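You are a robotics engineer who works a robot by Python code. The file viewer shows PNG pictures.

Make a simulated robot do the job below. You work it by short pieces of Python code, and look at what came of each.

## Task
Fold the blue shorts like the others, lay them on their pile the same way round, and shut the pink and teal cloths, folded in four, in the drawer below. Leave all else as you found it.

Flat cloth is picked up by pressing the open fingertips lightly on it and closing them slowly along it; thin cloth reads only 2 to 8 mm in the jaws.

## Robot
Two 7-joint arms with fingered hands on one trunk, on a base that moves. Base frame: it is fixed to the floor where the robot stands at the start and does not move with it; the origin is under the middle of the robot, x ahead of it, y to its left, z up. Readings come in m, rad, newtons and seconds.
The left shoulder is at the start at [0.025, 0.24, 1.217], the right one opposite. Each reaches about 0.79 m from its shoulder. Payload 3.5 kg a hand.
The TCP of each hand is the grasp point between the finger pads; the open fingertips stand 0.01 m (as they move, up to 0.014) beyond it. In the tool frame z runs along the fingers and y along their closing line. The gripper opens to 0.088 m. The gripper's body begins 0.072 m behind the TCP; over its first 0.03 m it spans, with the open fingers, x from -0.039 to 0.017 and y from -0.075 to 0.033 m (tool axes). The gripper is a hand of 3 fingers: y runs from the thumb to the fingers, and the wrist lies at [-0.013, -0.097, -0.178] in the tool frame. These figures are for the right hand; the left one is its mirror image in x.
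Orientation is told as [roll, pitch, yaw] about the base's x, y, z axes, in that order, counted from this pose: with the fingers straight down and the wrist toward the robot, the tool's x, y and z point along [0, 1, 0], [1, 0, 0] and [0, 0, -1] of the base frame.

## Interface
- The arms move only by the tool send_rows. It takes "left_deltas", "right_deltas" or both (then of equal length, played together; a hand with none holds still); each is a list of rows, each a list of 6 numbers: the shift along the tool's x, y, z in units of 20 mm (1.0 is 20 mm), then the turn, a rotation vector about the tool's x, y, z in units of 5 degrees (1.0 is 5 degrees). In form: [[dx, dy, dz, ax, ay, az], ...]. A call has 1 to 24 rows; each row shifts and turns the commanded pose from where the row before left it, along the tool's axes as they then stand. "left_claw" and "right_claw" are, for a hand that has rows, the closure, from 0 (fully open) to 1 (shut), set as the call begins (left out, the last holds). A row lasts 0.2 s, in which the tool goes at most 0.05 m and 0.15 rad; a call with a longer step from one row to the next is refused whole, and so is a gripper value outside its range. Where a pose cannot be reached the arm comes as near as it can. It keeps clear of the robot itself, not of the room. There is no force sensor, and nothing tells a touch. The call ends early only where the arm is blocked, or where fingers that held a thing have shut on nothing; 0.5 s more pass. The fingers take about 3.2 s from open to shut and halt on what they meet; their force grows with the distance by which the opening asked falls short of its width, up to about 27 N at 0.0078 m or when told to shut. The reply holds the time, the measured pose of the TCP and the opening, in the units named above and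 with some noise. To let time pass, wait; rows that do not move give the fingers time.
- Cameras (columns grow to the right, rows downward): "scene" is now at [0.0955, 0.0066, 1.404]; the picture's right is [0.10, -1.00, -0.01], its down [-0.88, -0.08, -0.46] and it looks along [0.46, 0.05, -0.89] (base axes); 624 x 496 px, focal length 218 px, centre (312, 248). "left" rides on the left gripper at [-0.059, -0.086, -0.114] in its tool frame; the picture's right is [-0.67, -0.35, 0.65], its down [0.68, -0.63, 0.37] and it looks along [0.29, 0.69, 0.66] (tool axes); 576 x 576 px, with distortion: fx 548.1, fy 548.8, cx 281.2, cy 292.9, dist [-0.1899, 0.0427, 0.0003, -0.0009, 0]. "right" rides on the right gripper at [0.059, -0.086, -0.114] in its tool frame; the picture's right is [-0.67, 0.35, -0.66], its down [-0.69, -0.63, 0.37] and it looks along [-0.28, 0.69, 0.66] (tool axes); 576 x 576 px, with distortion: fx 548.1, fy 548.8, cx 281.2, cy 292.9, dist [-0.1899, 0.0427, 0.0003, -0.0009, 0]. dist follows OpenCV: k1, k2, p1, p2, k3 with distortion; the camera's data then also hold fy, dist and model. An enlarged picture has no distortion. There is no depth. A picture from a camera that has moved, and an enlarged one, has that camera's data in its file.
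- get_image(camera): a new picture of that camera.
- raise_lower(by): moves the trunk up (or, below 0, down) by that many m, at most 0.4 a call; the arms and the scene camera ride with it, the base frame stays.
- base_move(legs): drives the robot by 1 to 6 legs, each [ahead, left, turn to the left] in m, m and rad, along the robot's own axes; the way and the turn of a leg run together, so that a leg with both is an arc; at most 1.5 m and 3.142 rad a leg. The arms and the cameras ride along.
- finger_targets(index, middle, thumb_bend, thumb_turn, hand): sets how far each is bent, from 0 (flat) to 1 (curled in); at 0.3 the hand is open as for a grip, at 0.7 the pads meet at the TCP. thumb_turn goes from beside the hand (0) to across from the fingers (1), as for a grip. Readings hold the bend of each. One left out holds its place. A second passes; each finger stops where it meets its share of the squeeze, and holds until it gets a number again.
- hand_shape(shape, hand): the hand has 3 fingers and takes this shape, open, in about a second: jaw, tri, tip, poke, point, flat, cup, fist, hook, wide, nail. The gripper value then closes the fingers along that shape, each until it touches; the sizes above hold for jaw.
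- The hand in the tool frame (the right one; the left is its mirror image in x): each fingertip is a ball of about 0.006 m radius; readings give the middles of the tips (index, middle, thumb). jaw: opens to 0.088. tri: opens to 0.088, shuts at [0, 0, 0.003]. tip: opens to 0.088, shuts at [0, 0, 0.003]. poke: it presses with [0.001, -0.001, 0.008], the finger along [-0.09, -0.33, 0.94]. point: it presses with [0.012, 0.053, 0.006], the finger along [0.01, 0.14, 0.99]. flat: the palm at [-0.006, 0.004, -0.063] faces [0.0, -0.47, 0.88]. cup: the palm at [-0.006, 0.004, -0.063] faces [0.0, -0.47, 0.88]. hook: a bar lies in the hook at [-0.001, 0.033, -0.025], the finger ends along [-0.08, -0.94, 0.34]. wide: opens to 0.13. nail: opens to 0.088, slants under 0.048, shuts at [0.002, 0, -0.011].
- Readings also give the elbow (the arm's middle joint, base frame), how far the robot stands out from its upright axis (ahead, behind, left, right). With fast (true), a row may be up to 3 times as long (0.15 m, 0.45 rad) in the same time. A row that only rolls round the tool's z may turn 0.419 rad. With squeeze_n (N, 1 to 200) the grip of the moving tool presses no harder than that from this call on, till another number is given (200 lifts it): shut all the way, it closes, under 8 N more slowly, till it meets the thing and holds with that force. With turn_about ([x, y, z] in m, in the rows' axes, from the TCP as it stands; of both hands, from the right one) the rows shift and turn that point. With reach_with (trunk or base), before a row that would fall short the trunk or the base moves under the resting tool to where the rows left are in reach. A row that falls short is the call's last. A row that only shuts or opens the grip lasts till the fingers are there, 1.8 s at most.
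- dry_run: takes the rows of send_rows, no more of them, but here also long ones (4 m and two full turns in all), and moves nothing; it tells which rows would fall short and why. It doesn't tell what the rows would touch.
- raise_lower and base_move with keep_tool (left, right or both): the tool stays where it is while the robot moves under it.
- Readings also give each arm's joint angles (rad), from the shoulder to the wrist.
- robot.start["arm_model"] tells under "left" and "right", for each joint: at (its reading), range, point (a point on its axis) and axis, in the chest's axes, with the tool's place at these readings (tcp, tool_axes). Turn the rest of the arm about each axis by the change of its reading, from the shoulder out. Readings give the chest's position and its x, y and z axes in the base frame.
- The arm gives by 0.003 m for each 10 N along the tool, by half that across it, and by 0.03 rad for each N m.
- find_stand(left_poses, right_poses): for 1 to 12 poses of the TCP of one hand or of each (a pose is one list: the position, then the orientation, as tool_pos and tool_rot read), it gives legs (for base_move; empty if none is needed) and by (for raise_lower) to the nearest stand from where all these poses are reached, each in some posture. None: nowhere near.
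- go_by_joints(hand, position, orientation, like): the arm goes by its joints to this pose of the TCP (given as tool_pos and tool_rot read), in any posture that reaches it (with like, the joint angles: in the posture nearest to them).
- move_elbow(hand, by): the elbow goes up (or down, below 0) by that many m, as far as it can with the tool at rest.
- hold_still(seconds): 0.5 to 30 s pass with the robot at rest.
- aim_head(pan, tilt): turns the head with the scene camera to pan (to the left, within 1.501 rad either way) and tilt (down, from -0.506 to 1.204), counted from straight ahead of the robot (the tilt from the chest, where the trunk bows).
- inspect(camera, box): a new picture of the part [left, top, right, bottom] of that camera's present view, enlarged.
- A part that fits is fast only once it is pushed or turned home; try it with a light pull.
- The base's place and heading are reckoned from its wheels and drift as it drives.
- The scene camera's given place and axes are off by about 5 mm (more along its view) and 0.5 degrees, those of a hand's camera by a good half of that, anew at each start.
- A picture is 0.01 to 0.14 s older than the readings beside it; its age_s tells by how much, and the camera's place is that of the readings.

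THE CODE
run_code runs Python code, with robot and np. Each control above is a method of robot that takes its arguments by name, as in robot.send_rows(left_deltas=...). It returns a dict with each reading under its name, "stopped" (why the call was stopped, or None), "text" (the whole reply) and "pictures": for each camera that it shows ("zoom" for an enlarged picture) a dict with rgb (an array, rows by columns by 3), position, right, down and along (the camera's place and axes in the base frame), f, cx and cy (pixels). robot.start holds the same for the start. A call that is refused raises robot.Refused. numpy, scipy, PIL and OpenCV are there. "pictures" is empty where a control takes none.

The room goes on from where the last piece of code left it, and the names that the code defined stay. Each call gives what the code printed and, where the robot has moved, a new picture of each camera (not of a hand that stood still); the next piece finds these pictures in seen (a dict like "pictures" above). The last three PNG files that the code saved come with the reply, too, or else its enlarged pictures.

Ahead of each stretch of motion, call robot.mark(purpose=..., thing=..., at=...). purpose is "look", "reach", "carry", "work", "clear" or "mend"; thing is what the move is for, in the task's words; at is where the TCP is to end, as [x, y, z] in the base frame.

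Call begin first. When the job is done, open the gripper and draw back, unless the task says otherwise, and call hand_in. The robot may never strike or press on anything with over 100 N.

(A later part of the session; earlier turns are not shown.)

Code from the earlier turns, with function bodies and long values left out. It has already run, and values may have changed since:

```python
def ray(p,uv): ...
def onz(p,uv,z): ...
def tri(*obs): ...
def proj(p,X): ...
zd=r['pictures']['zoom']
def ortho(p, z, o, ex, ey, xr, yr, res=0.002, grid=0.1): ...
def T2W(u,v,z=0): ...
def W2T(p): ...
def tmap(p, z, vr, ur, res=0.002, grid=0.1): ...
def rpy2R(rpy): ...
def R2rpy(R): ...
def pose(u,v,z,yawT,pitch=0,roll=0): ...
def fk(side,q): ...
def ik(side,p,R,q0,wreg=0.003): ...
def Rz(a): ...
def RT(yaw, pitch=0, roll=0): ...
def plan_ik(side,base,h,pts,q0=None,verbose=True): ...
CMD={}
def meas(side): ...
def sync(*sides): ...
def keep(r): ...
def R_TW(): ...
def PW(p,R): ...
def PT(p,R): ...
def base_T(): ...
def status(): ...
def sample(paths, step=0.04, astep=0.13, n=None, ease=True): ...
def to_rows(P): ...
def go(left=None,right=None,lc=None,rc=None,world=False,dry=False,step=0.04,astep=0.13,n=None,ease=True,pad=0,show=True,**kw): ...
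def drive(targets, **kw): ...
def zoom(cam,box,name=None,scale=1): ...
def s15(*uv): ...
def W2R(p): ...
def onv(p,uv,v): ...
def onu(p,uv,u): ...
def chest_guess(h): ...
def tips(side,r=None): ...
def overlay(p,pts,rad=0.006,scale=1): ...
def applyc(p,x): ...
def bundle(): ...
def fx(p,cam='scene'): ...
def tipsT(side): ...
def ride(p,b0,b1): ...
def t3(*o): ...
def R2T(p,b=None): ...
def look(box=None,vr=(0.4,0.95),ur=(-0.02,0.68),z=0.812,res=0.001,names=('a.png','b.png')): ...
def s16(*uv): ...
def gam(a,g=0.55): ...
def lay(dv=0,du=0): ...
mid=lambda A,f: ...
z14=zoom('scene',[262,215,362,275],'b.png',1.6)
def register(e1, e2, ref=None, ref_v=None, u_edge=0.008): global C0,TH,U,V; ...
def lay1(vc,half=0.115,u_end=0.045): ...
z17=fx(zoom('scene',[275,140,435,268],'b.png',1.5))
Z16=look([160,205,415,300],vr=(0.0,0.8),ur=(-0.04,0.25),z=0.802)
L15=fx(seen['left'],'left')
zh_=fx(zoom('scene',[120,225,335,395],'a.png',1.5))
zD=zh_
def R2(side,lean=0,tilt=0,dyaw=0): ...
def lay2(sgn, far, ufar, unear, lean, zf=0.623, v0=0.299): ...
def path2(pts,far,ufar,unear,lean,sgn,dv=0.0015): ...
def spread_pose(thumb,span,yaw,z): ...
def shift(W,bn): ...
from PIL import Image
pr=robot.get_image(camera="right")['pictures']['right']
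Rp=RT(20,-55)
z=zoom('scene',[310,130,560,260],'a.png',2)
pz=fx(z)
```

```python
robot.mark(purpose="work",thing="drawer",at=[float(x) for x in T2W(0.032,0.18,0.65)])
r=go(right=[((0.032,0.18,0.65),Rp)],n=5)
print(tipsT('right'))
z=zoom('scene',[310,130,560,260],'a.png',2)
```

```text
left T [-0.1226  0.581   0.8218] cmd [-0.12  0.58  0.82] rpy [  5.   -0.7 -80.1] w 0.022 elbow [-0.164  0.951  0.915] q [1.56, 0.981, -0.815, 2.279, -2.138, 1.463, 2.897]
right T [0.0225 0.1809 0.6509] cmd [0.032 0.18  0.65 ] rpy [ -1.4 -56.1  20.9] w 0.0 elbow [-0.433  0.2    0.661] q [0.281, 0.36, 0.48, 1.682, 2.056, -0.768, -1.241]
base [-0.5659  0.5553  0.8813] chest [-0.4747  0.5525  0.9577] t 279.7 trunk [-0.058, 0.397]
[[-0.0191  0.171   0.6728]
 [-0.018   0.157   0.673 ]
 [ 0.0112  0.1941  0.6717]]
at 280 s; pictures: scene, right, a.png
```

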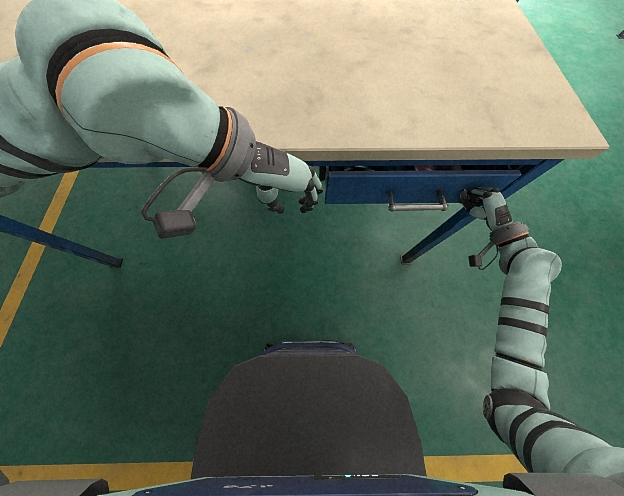

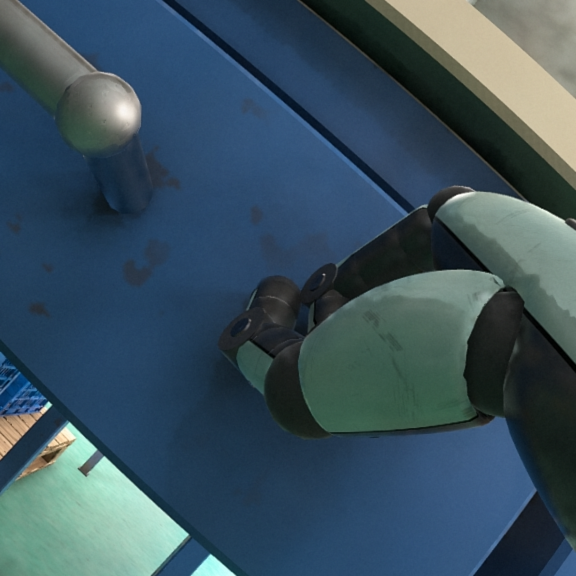

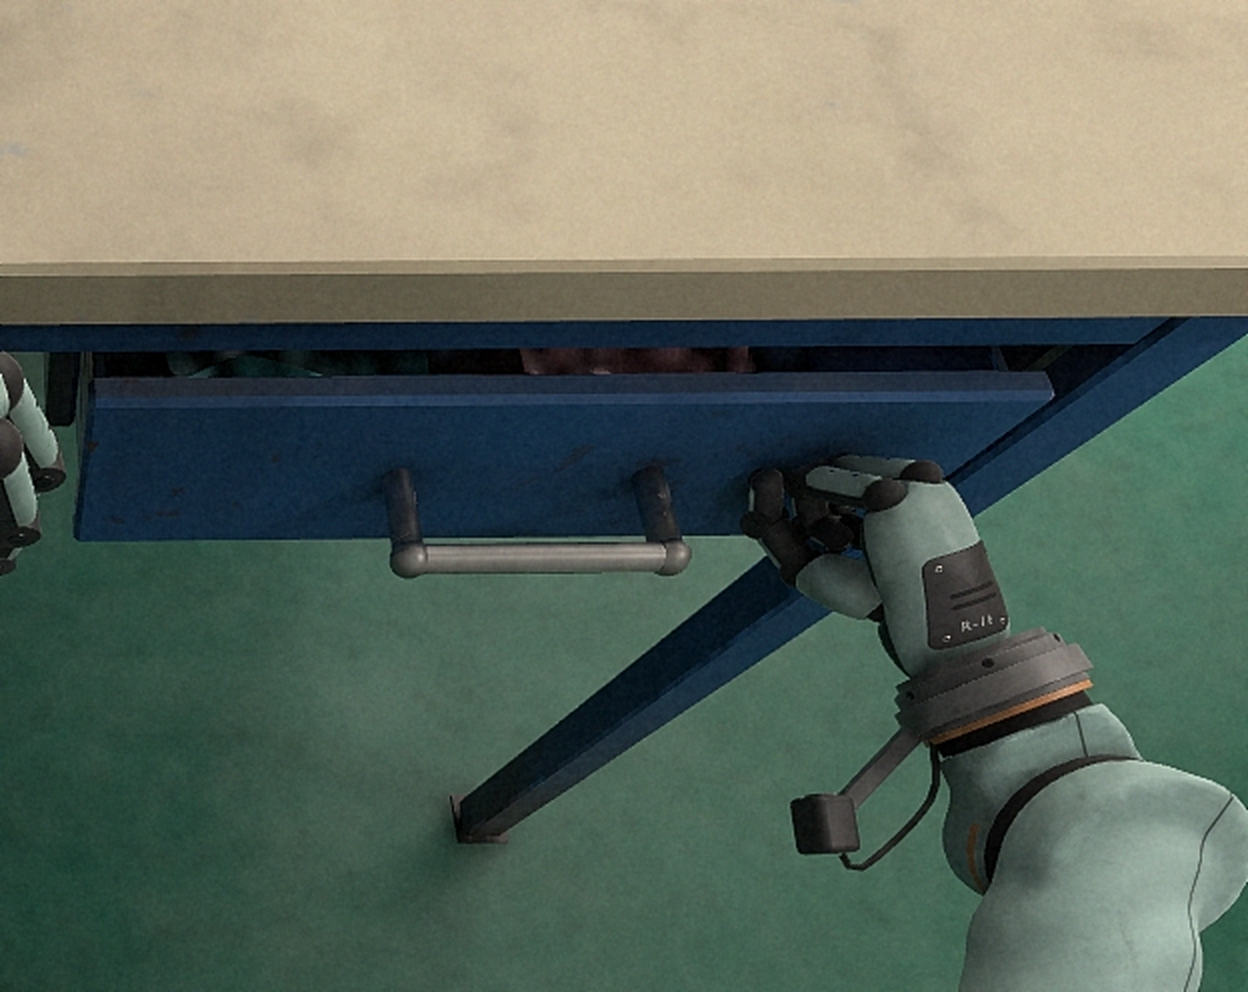

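```python
pz=fx(z)
for uv in [(409/2,559/2),(673/2,556/2)]: print('bar',W2T(onz(pz,uv,0.668)))
for uv in [(200/2,408/2),(1000/2,403/2)]: print('panel top outer',W2T(onz(pz,uv,0.716)))
for uv in [(200/2,540/2),(700/2,536/2)]: print('panel bottom outer',W2T(onz(pz,uv,0.612)))
for uv in [(200/2,263/2),(1000/2,258/2)]: print('table edge',W2T(onz(pz,uv,0.7995)))
for uv in [(200/2,351/2),(1000/2,345/2)]: print('apron bottom z=.72',W2T(onz(pz,uv,0.72)))
import os
print([(f,os.path.getsize(f)) for f in os.listdir('.')][:60])
for k,v in list(globals().items()):
    if isinstance(v,dict) and 'rgb' in v and 'position' in v:
        print(k,v['rgb'].shape,W2T(v['position']).round(2),np.round(v['along'],2),round(v['f']))
    elif isinstance(v,dict) and any(isinstance(x,dict) and 'rgb' in x for x in v.values()):
        print('dict',k,list(v.keys()))
```

```text
bar [-0.0275  0.3652  0.668 ]
bar [-0.0246  0.2416  0.668 ]
panel top outer [0.0181 0.4679 0.716 ]
panel top outer [0.0251 0.1143 0.716 ]
panel bottom outer [0.0168 0.4499 0.612 ]
panel bottom outer [0.0219 0.1847 0.612 ]
table edge [0.0156 0.4826 0.7995]
table edge [0.0221 0.188  0.7995]
apron bottom z=.72 [0.0455 0.4671 0.72  ]
apron bottom z=.72 [0.0535 0.1088 0.72  ]
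[('now.json', 79), ('.link', 28672), ('.new', 27), ('pile.png', 441056), ('cloths.png', 492427), ('a.png', 1285980), ('shorts.png', 468245), ('.mark', 0), ('c.png', 497135), ('.shown', 12288), ('printed.txt', 0), ('pics', 24576), ('b.png', 405534)]
dict seen ['scene', 'right', 'left']
dict zs ['pile', 'shorts', 'cloths']
dict P0 ['scene', 'right', 'left']
zl (576, 576, 3) [-0.25 -0.04  0.94] [ 0.69  0.29 -0.66] 1342
zr (576, 576, 3) [-0.08 -0.06  0.96] [ 0.69 -0.28 -0.66] 712
zd (496, 624, 3) [-0.3  -0.11  1.4 ] [ 0.46  0.05 -0.89] 899
zt (496, 624, 3) [-0.3  -0.11  1.4 ] [ 0.46  0.05 -0.89] 388
d (496, 624, 3) [-0.08  0.99  1.19] [ 0.12 -0.21 -0.97] 1300
z (496, 624, 3) [-0.3   0.55  1.11] [ 0.24 -0.26 -0.94] 543
dict P1 ['scene', 'right', 'left']
za (576, 576, 3) [ 0.02 -0.12  1.01] [ 0.74 -0.1  -0.66] 2559
dict P2 ['scene', 'right', 'left']
zp (496, 624, 3) [-0.14  0.94  1.4 ] [ 0.46  0.02 -0.89] 1079
zs2 (496, 624, 3) [-0.14  0.94  1.4 ] [ 0.46  0.02 -0.89] 348
zh (576, 576, 3) [-0.21  1.21  1.02] [ 0.56 -0.5  -0.66] 1809
zb1 (496, 624, 3) [-0.14  0.94  1.4 ] [ 0.46  0.02 -0.89] 1079
dict P3 ['scene', 'right', 'left']
zb2 (496, 624, 3) [-0.13  0.9   1.4 ] [ 0.33 -0.22 -0.92] 1079
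zb3 (496, 624, 3) [-0.11  0.92  1.33] [ 0.28 -0.22 -0.94] 771
dict P4 ['scene', 'right', 'left']
dict P5 ['scene', 'right', 'left']
zs3 (496, 624, 3) [-0.08  0.99  1.19] [ 0.12 -0.21 -0.97] 415
c (496, 624, 3) [-0.08  0.99  1.19] [ 0.12 -0.21 -0.97] 1234
dict P6 ['scene', 'right', 'left']
z6 (496, 624, 3) [-0.08  0.99  1.19] [ 0.12 -0.21 -0.97] 1079
z7 (496, 624, 3) [-0.08  0.99  1.19] [ 0.12 -0.21 -0.97] 1173
dict P7 ['scene', 'right', 'left']
z8 (496, 624, 3) [-0.11  0.66  1.2 ] [ 0.16 -0.18 -0.97] 415
dict P8 ['scene', 'right', 'left']
L8 (576, 576, 3) [0.02 0.76 1.04] [-0.02 -0.79 -0.61] 548
R8 (576, 576, 3) [0.37 0.57 1.04] [ 0.8   0.07 -0.59] 548
Z8 (496, 624, 3) [-0.1   0.66  1.19] [ 0.15 -0.19 -0.97] 415
zz (576, 576, 3) [0.02 0.75 1.04] [-0.01 -0.79 -0.61] 891
dict P9 ['scene', 'right', 'left']
Z9 (496, 624, 3) [-0.    0.68  1.2 ] [ 0.29 -0.35 -0.89] 514
R9 (576, 576, 3) [0.35 0.64 1.04] [ 0.7  -0.27 -0.66] 548
L9 (576, 576, 3) [0.09 0.92 1.04] [ 0.35 -0.66 -0.66] 548
ZP (496, 624, 3) [-0.14  0.94  1.4 ] [ 0.46  0.01 -0.89] 1079
ZP0 (496, 624, 3) [-0.29 -0.11  1.4 ] [ 0.46  0.04 -0.89] 1509
Z10 (496, 624, 3) [-0.    0.68  1.2 ] [ 0.29 -0.36 -0.89] 514
Z11 (496, 624, 3) [-0.01  0.68  1.2 ] [ 0.29 -0.36 -0.89] 514
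zh1 (496, 624, 3) [-0.01  0.68  1.21] [ 0.3  -0.35 -0.89] 617
dict P10 ['scene', 'right', 'left']
zh2 (496, 624, 3) [-0.11  0.68  1.42] [ 0.42 -0.49 -0.77] 905
zp2 (496, 624, 3) [-0.11  0.68  1.42] [ 0.42 -0.49 -0.77] 899
ZP2 (496, 624, 3) [-0.11  0.68  1.42] [ 0.41 -0.49 -0.77] 899
ZPs (496, 624, 3) [-0.15  0.94  1.4 ] [ 0.46  0.01 -0.89] 1079
zh3 (496, 624, 3) [-0.11  0.68  1.42] [ 0.41 -0.49 -0.77] 905
gl (576, 576, 3) [0.21 0.71 1.21] [ 0.7  -0.44 -0.56] 548
gr (576, 576, 3) [0.21 0.63 1.21] [ 0.36 -0.75 -0.55] 548
Z12 (496, 624, 3) [-0.15  1.43  1.42] [ 0.41 -0.49 -0.77] 654
z13 (496, 624, 3) [-0.15  1.43  1.42] [ 0.42 -0.48 -0.77] 696
z14 (496, 624, 3) [-0.15  1.43  1.42] [ 0.42 -0.48 -0.77] 1358
zr_ (576, 576, 3) [-0.13  0.51  0.95] [ 0.39 -0.85 -0.35] 1324
zl_ (576, 576, 3) [-0.13  0.45  0.89] [-0.32 -0.8  -0.51] 884
p (496, 624, 3) [-0.28  0.57  1.33] [ 0.37 -0.44 -0.82] 218
zq (496, 624, 3) [-0.29  0.57  1.33] [ 0.39 -0.43 -0.81] 1306
dict P11 ['scene', 'right', 'left']
Z13 (496, 624, 3) [-0.15  0.23  1.42] [ 0.43 -0.48 -0.77] 491
zdw (496, 624, 3) [-0.15  0.23  1.42] [ 0.43 -0.48 -0.77] 679
L11 (576, 576, 3) [0.1  0.39 1.05] [ 0.66 -0.46 -0.6 ] 548
R11 (576, 576, 3) [0.11 0.08 1.05] [ 0.4 -0.7 -0.6] 548
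zc (496, 624, 3) [0.02 0.23 1.09] [ 0.21 -0.25 -0.94] 849
dict P12 ['scene', 'right', 'left']
L12 (576, 576, 3) [0.29 0.33 1.02] [ 0.66 -0.37 -0.66] 548
R12 (576, 576, 3) [0.29 0.18 1.02] [ 0.29 -0.7  -0.66] 548
S12 (496, 624, 3) [0.02 0.23 1.09] [ 0.21 -0.25 -0.94] 218
Z14 (496, 624, 3) [0.02 0.23 1.09] [ 0.22 -0.25 -0.94] 617
z15 (496, 624, 3) [-0.11  0.23  1.33] [ 0.39 -0.43 -0.81] 674
Z15 (496, 624, 3) [-0.28  0.57  1.33] [ 0.38 -0.44 -0.82] 696
R13 (576, 576, 3) [-0.12  0.51  0.95] [ 0.39 -0.85 -0.35] 548
L13 (576, 576, 3) [-0.13  0.64  0.95] [ 0.81 -0.48 -0.35] 548
Z16 (496, 624, 3) [-0.28  0.35  1.33] [ 0.38 -0.44 -0.82] 532
z17 (496, 624, 3) [-0.28  0.35  1.33] [ 0.38 -0.43 -0.82] 843
dict P14 ['scene', 'right', 'left']
zh_ (496, 624, 3) [-0.4   0.07  1.33] [ 0.38 -0.44 -0.82] 632
L15 (576, 576, 3) [-0.17  0.26  0.68] [ 0.85 -0.52  0.11] 548
zD (496, 624, 3) [-0.4   0.07  1.33] [ 0.38 -0.44 -0.82] 632
Z17 (496, 624, 3) [-0.28  0.07  1.11] [ 0.23 -0.27 -0.94] 566
R16 (576, 576, 3) [-0.14  0.05  0.99] [ 0.81  0.07 -0.59] 548
L16 (576, 576, 3) [-0.08  0.38  0.99] [-0.25 -0.77 -0.58] 548
z18 (496, 624, 3) [-0.28  0.07  1.1 ] [ 0.22 -0.26 -0.94] 491
R18 (576, 576, 3) [-0.22  0.09  1.04] [ 0.73  0.13 -0.67] 548
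L18 (576, 576, 3) [-0.13  0.26  1.02] [-0.3  -0.8  -0.52] 548
Z18 (496, 624, 3) [-0.29  0.55  1.1 ] [ 0.22 -0.26 -0.94] 635
dict P19 ['scene', 'right', 'left']
R19 (576, 576, 3) [-0.23  0.13  0.89] [ 0.8   0.06 -0.6 ] 548
L19 (576, 576, 3) [-0.13  0.45  0.89] [-0.33 -0.8  -0.51] 548
R20 (576, 576, 3) [-0.19  0.25  0.77] [ 0.15 -0.73 -0.66] 548
R21 (576, 576, 3) [-0.18  0.25  0.74] [ 0.16 -0.75 -0.64] 548
Z19 (496, 624, 3) [-0.29  0.55  1.1 ] [ 0.22 -0.26 -0.94] 646
zD2 (496, 624, 3) [-0.29  0.55  1.1 ] [ 0.22 -0.26 -0.94] 485
z20 (496, 624, 3) [-0.29  0.55  1.1 ] [ 0.22 -0.26 -0.94] 450
pz (496, 624, 3) [-0.29  0.55  1.1 ] [ 0.23 -0.27 -0.94] 543
pr (576, 576, 3) [-0.19  0.15  0.9 ] [ 0.8   0.11 -0.59] 548
pl (576, 576, 3) [-0.2   0.65  0.93] [-0.17 -0.76 -0.62] 548
ps (496, 624, 3) [-0.29  0.55  1.1 ] [ 0.23 -0.26 -0.94] 218
at 280 s; pictures: none, as the robot has not moved
```

```python
Image.fromarray(zh_['rgb']).resize((1248,992),Image.LANCZOS).save('a.png')
Image.fromarray(L15['rgb']).resize((1152,1152),Image.LANCZOS).save('b.png')
Image.fromarray(zD['rgb']).resize((1248,992),Image.LANCZOS).save('c.png')
```

```text
at 280 s; pictures: a.png, b.png, c.png
```

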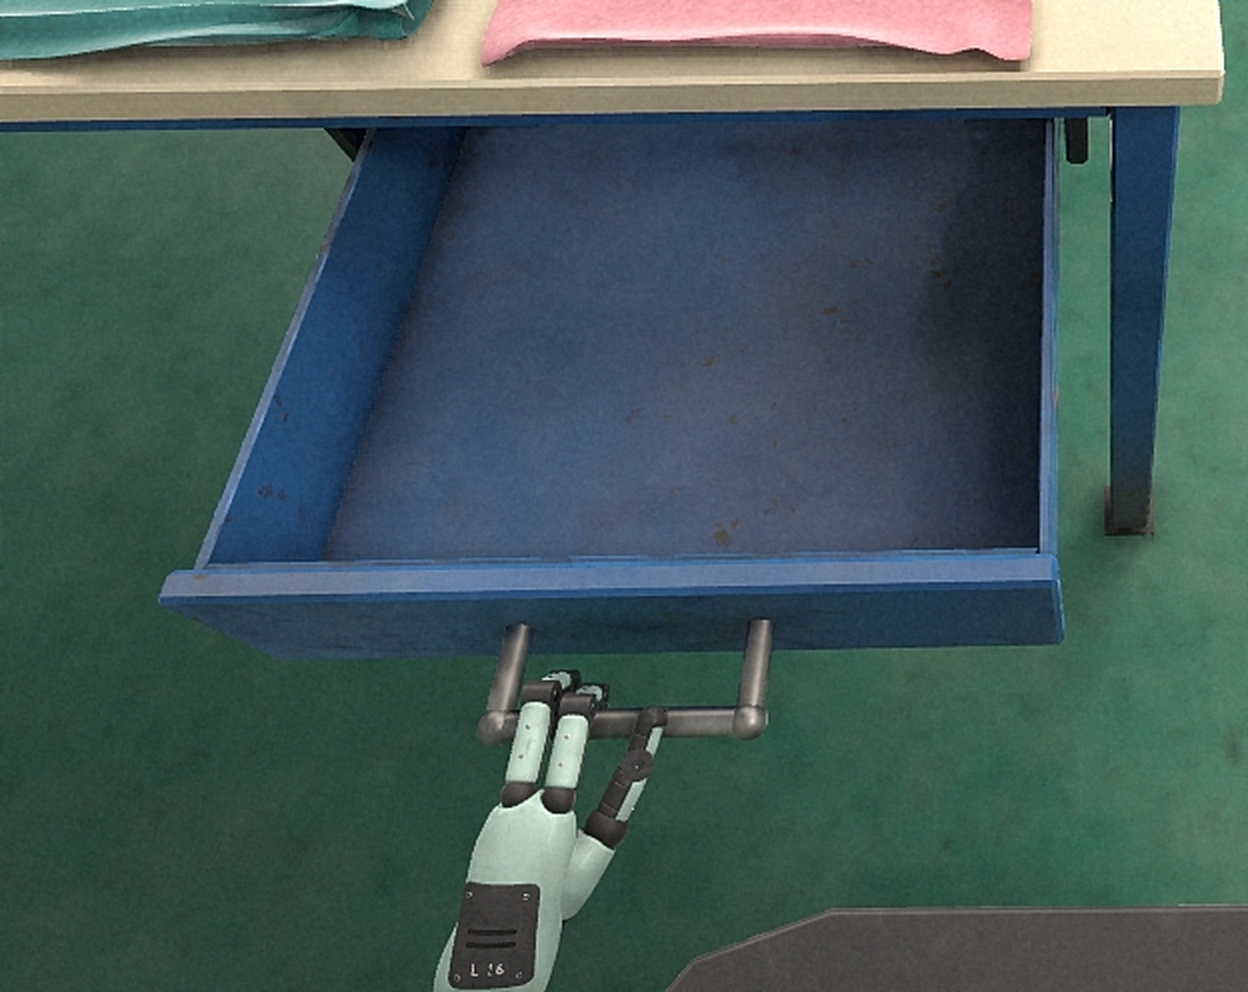

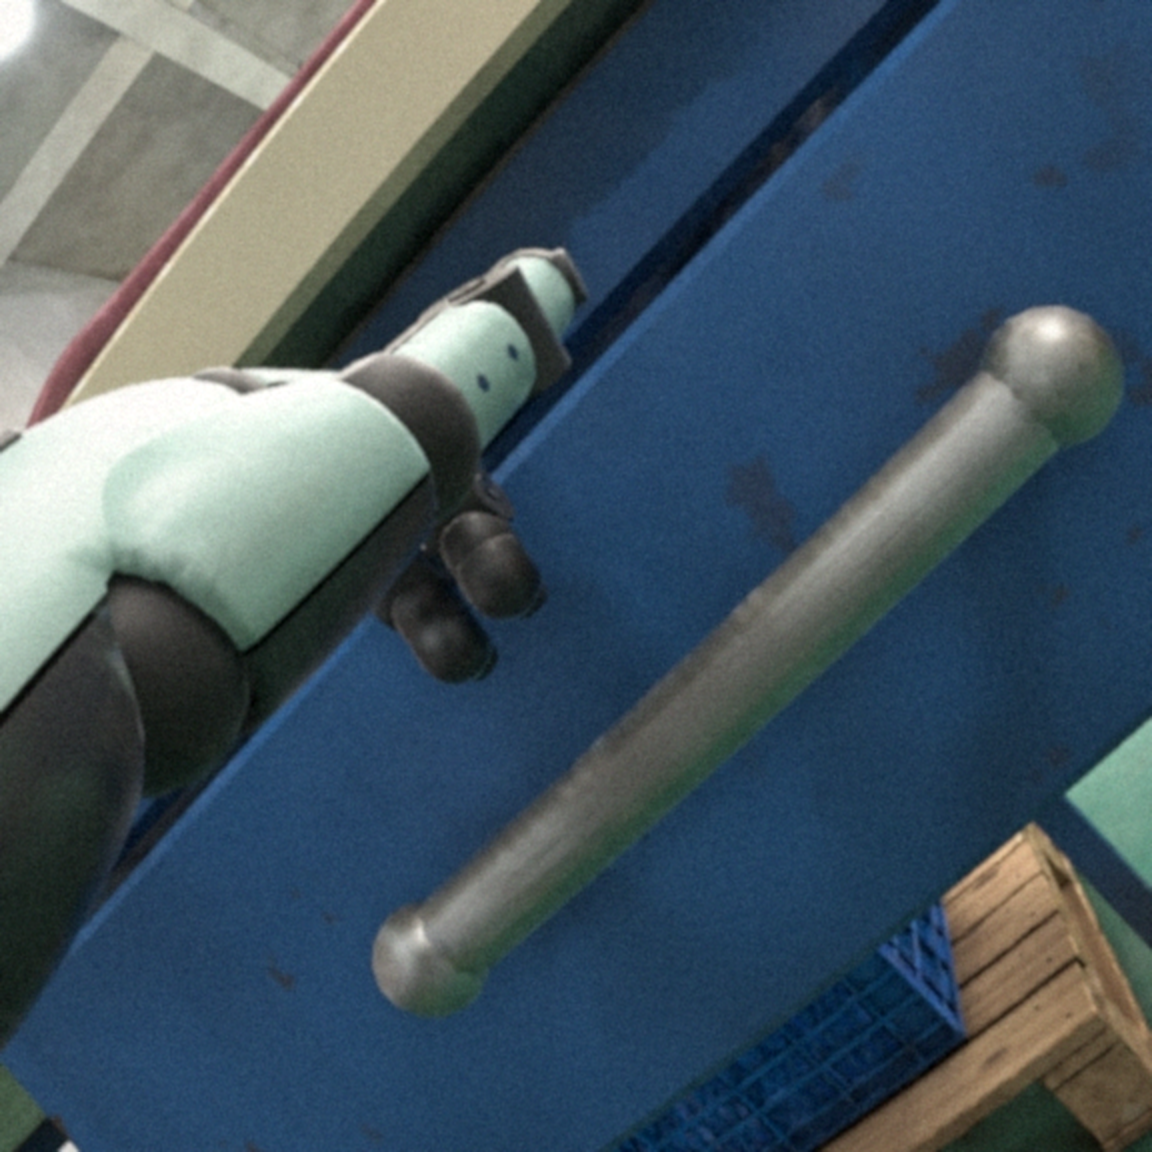

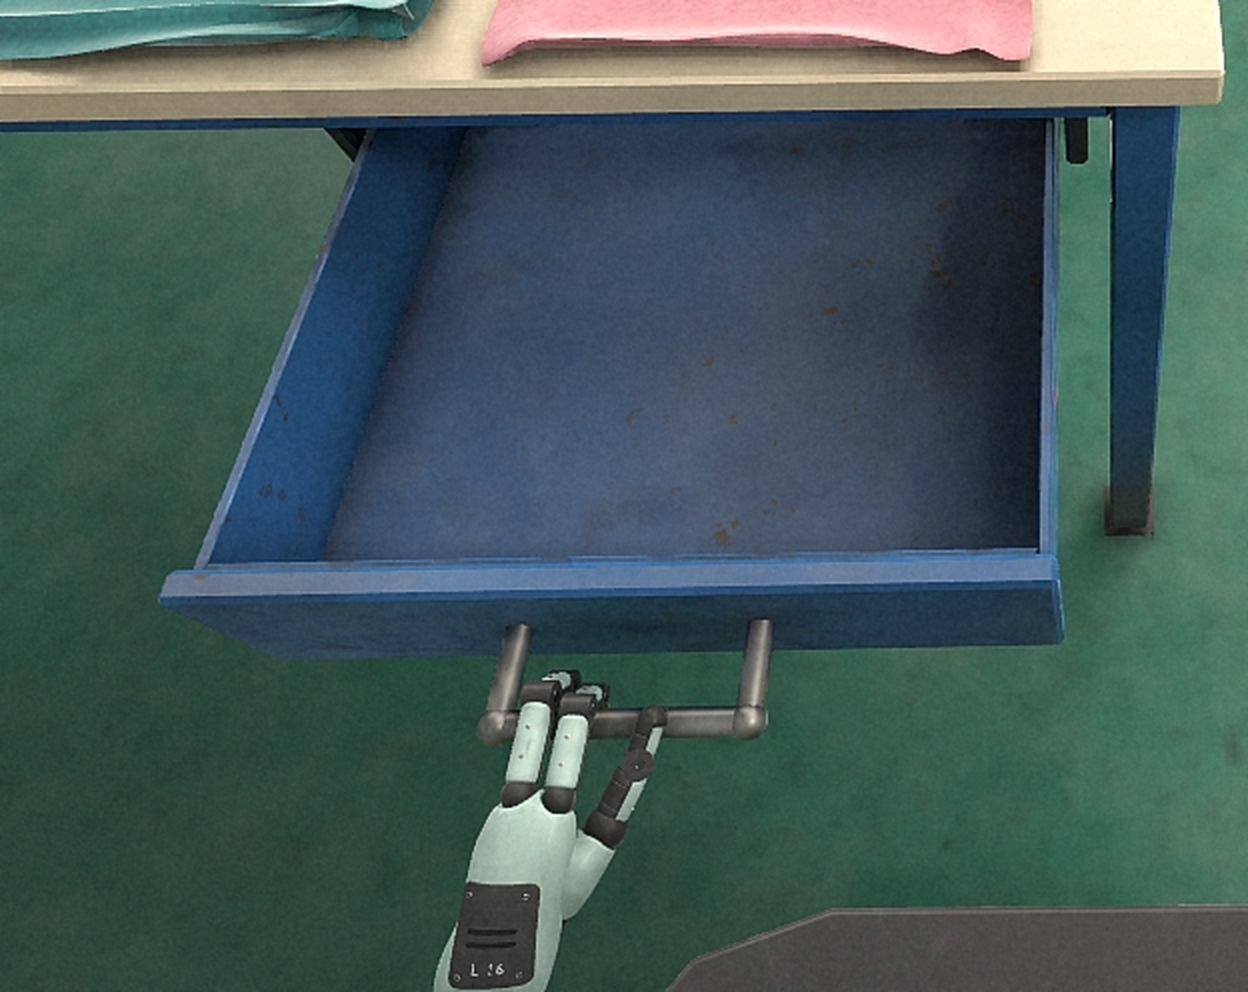

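```python
Image.fromarray(z17['rgb']).resize((1248,992),Image.LANCZOS).save('a.png')
Image.fromarray(Z16['rgb']).resize((1248,992),Image.LANCZOS).save('b.png')
Image.fromarray(zd['rgb']).resize((1248,992),Image.LANCZOS).save('c.png')
```

```text
at 280 s; pictures: a.png, b.png, c.png
```

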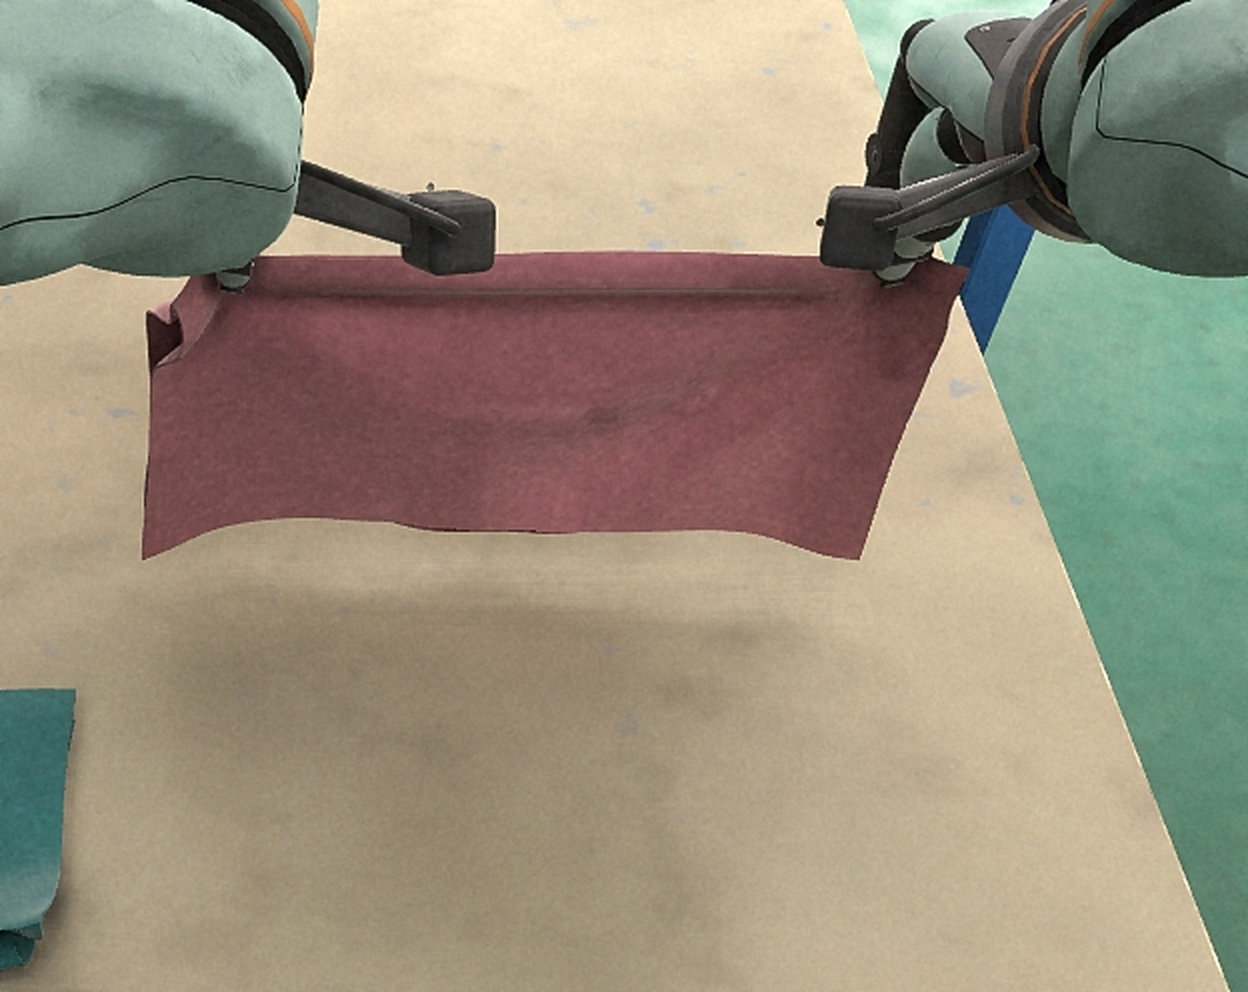

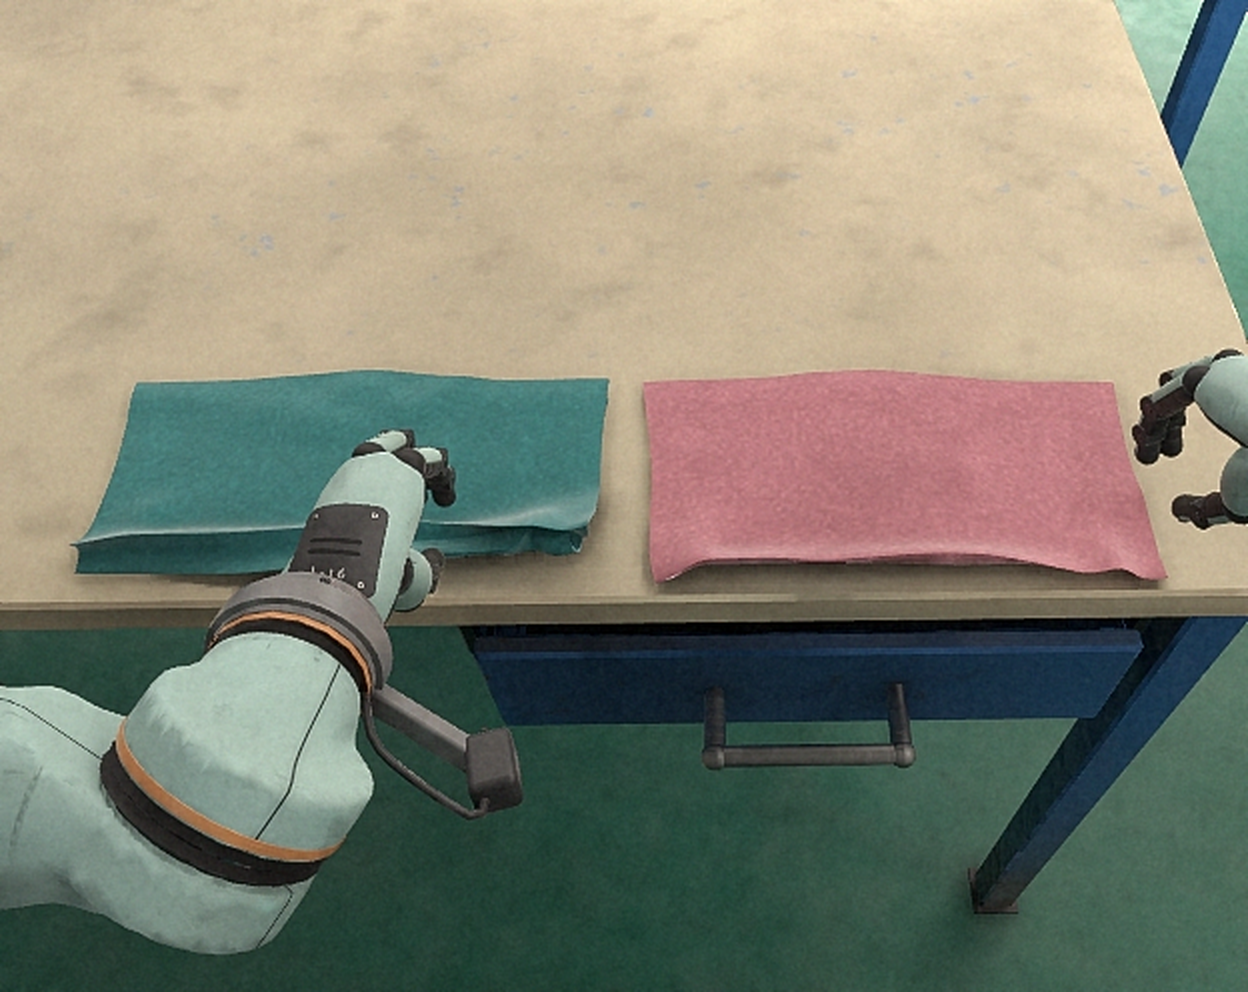

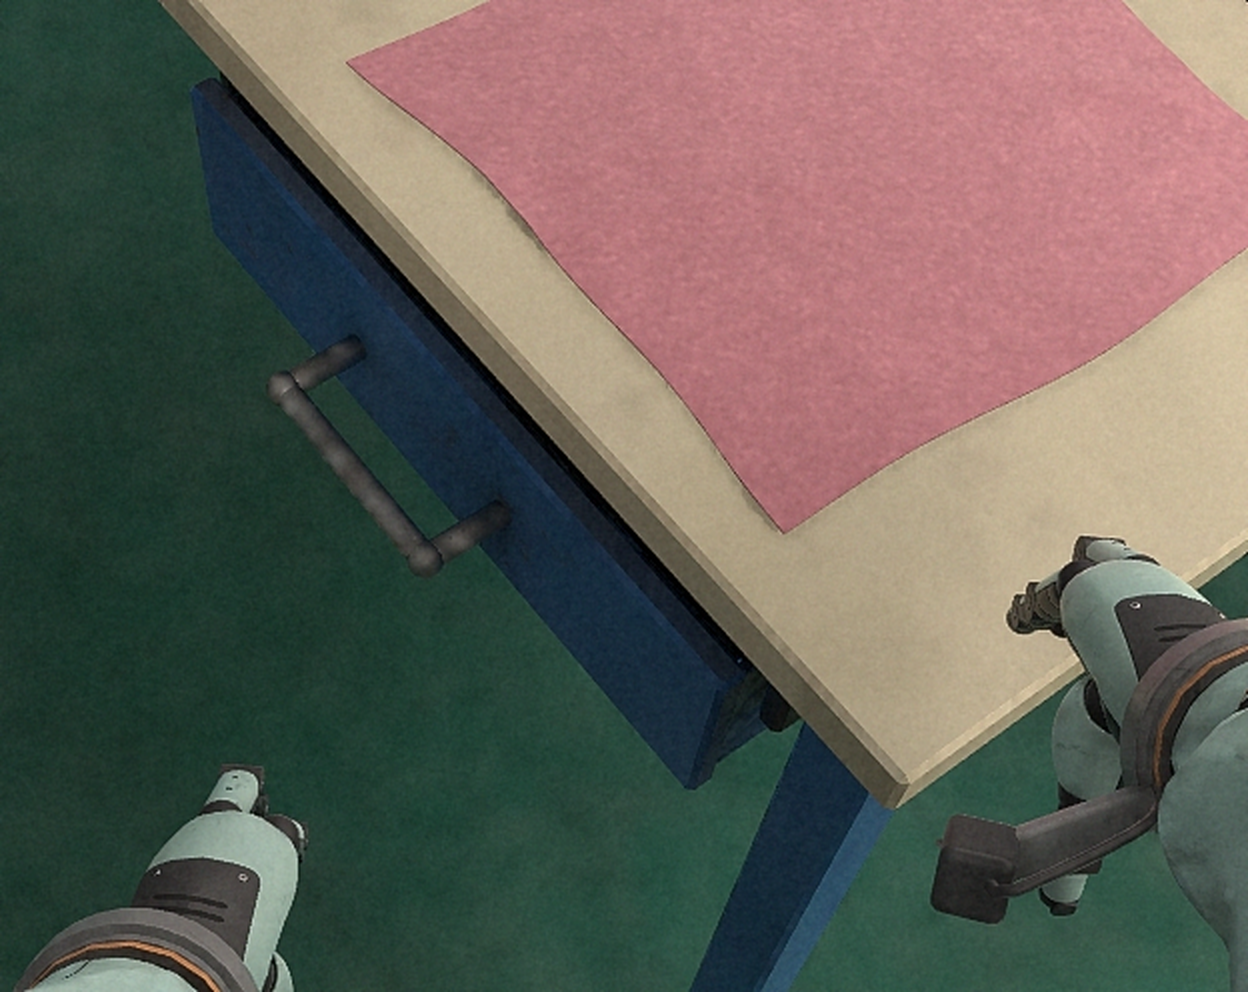

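```python
def rel(p,bars,pan,edge):
    E=[W2T(onz(p,np.array(uv)/2,0.7995)) for uv in edge]
    d=(E[1]-E[0])[:2];d/=np.linalg.norm(d);n=np.array([-d[1],d[0]]);n*=np.sign(n[0])
    f=lambda uv,z:round(float((W2T(onz(p,np.array(uv)/2,z))-E[0])[:2]@n),4)
    print('bar',[f(uv,0.668) for uv in bars],'panel top',[f(uv,0.716) for uv in pan])
rel(Z16,[(715,757),(903,753)],[(520,657),(1100,649)],[(100,601),(1200,590)])
rel(fx(Z16),[(715,757),(903,753)],[(520,657),(1100,649)],[(100,601),(1200,590)])
rel(pz,[(409,559),(673,556)],[(200,408),(1000,403)],[(200,263),(1000,258)])
```

```text
bar [-0.0454, -0.0443] panel top [0.0031, 0.0043]
bar [-0.0451, -0.0441] panel top [0.0031, 0.0041]
bar [-0.0457, -0.0456] panel top [0.0022, 0.0013]
at 280 s; pictures: none, as the robot has not moved
```

```python
WR=[((-0.07,0.175,0.655),Rp),((-0.16,0.16,0.72),RT(25,-45))]
Rl=PT(*CMD['left'])[1]
WL=[((-0.135,0.61,0.825),Rl),((-0.15,0.66,0.83),RT(-72))]
r=go(left=WL,right=WR,dry=True)
if 'every row is in reach' in r['text']:
    robot.mark(purpose="clear",thing="drawer",at=[float(x) for x in T2W(-0.16,0.16,0.72)])
    r=go(left=WL,right=WR,lc=0.0,rc=0.0,step=0.03)
```

```text
7 rows: every row is in reach
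left fingertips at the last pose, as now bent (base frame): [[0.755, 0.4, 0.827], [0.767, 0.393, 0.827], [0.777, 0.428, 0.827]]
right fingertips at the last pose, as now bent (base frame): [[0.357, 0.106, 0.749], [0.349, 0.095, 0.749], [0.394, 0.103, 0.741]]
left T [-0.1503  0.6605  0.8306] cmd [-0.15  0.66  0.83] rpy [ -0.1   0.1 -71.9] w 0.0801 elbow [-0.231  1.026  0.931] q [1.368, 1.285, -0.585, 2.443, -1.929, 1.426, 2.943]
right T [-0.1601  0.1614  0.7191] cmd [-0.16  0.16  0.72] rpy [  0.3 -44.9  24.5] w 0.0 elbow [-0.607  0.152  0.751] q [-0.342, 0.499, 0.688, 2.213, 2.22, -0.836, -0.93]
base [-0.5657  0.5552  0.8813] chest [-0.4712  0.552   0.9571] t 282.0 trunk [-0.058, 0.397]
at 282 s; pictures: scene, right, left
```

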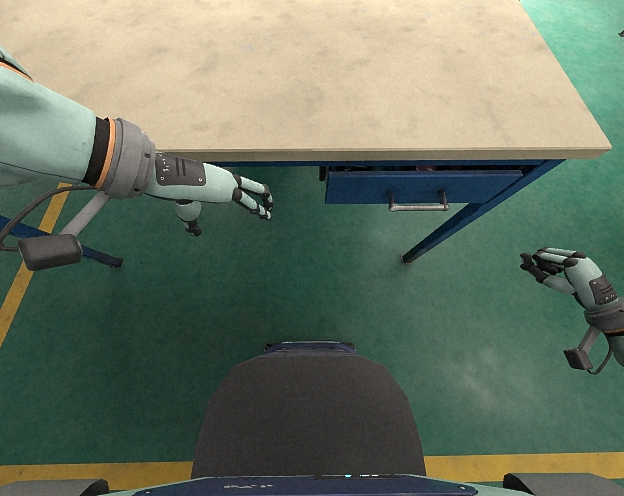

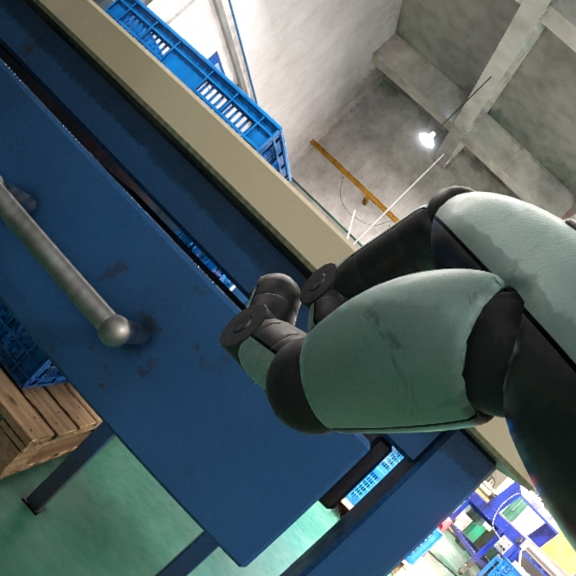

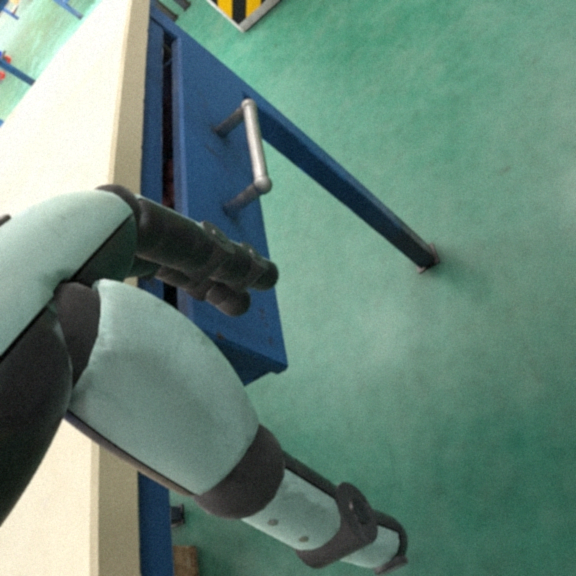

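```python
robot.mark(purpose="clear",thing="drawer",at=[float(x) for x in T2W(-0.16,0.16,0.98)])
r=keep(robot.hand_shape(shape="jaw",hand="right"))
r=keep(robot.raise_lower(by=0.26)); print(r.get('stopped')); sync(); status()
robot.mark(purpose="look",thing="pile of shorts",at=[float(x) for x in meas('right')[0]])
r=keep(robot.aim_head(pan=0.45,tilt=0.8))
```

```text
None
left T [-0.1498  0.6604  1.0896] cmd [-0.1498  0.6604  1.0896] rpy [ -0.2   0.2 -72.2] w 0.0801 elbow [-0.311  0.994  1.19 ] q [1.035, 0.997, -0.731, 2.033, -2.014, 1.45, 2.601]
right T [-0.159   0.1601  0.9772] cmd [-0.159   0.1601  0.9772] rpy [  0.3 -45.1  24.5] w 0.0876 elbow [-0.607  0.14   1.001] q [-0.284, 0.565, 0.41, 1.929, 1.986, -0.829, -0.864]
base [-0.5657  0.5552  0.8813] chest [-0.5773  0.5502  1.2421] t 286.6 trunk [-0.318, 0.137]
at 288 s; pictures: scene, right, left
```

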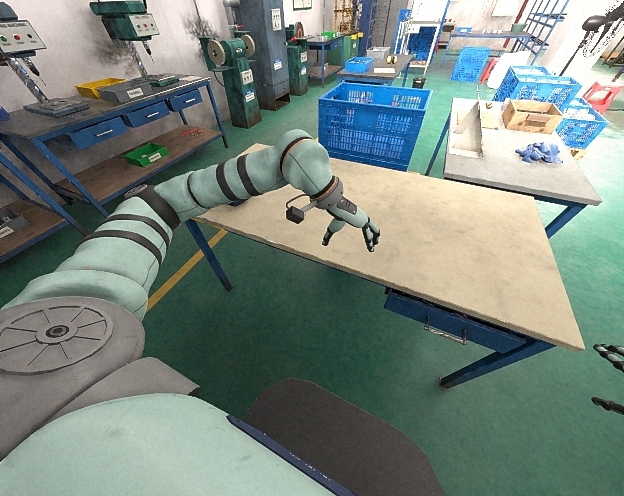

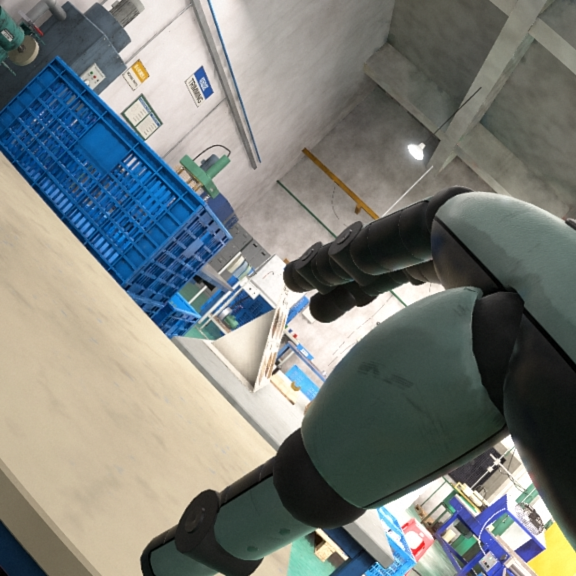

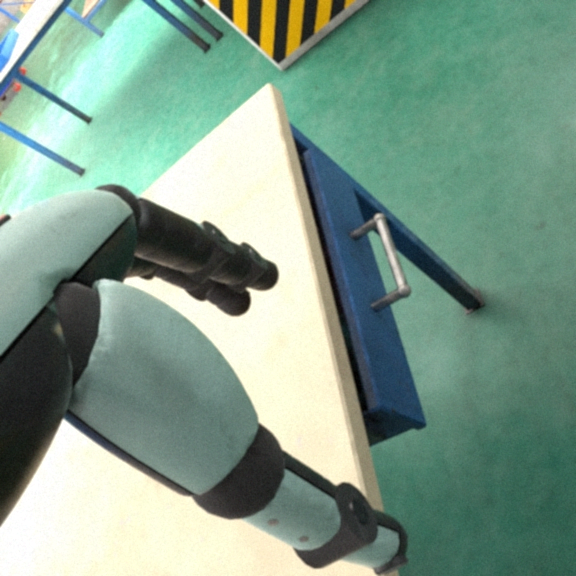

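```python
z=zoom('scene',[370,265,560,400],'a.png',2)
Image.fromarray(pr['rgb'][0:130,450:576]).resize((756,780),Image.LANCZOS).save('b.png')
Image.fromarray(z14['rgb']).resize((1248,992),Image.LANCZOS).save('c.png')
```

```text
at 290 s; pictures: a.png, b.png, c.png
```

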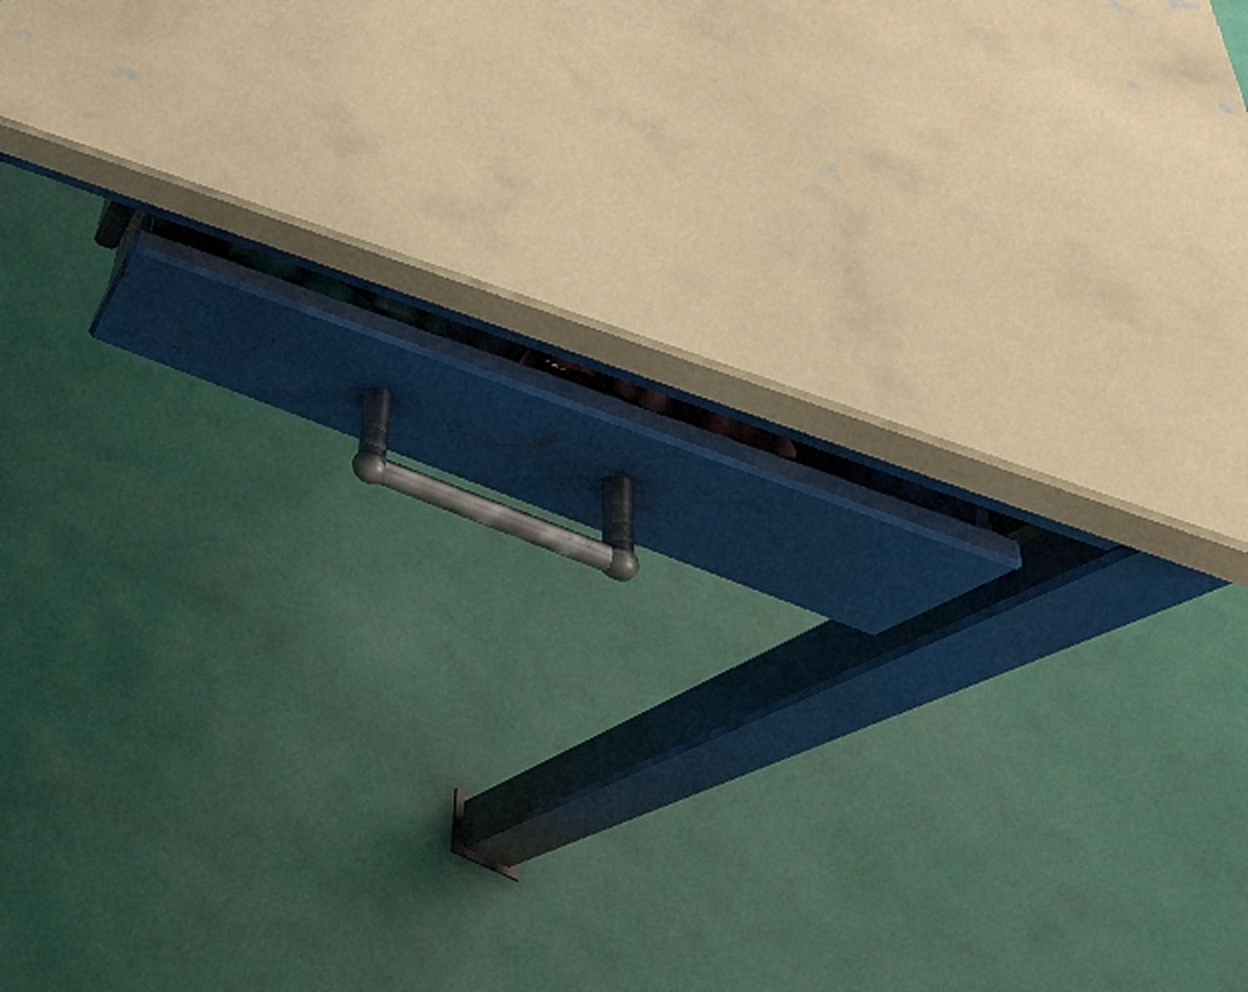

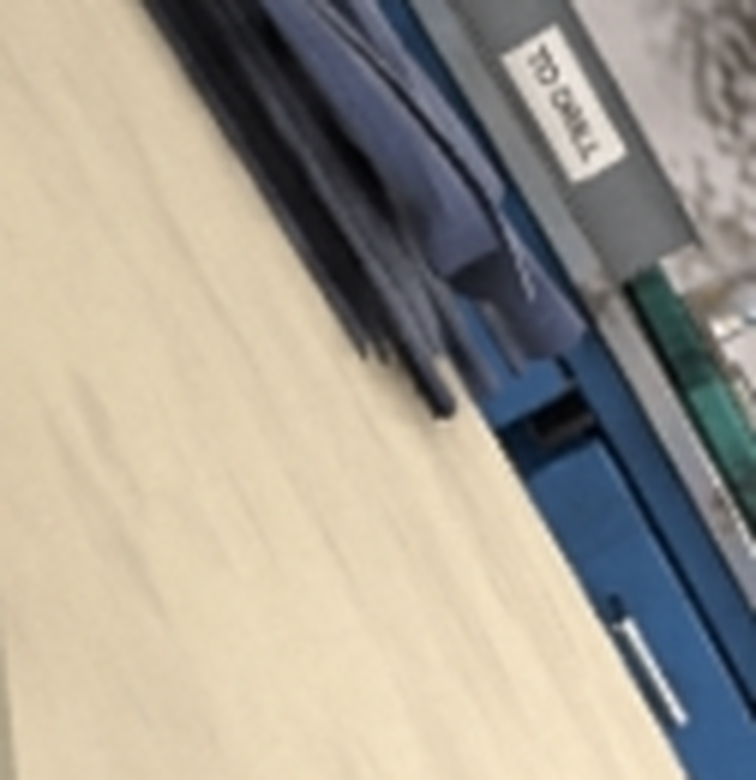

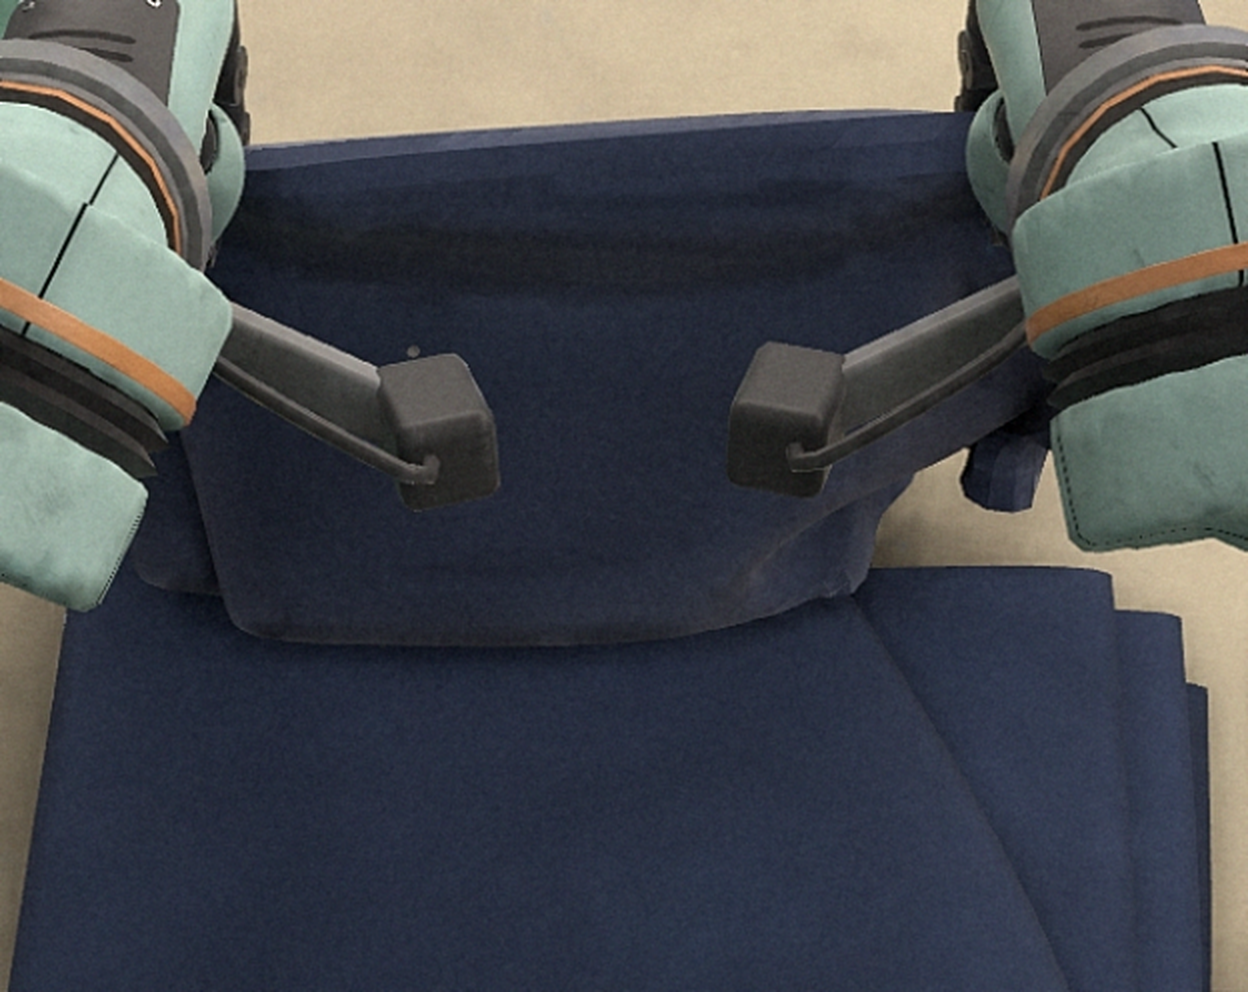

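```python
rel(fx(z),[(369,466),(622,565)],[(150,256),(1000,563)],[(20,122),(1230,531)])
```

```text
bar [-0.0468, -0.0483] panel top [0.0021, -0.0005]
at 290 s; pictures: none, as the robot has not moved
```

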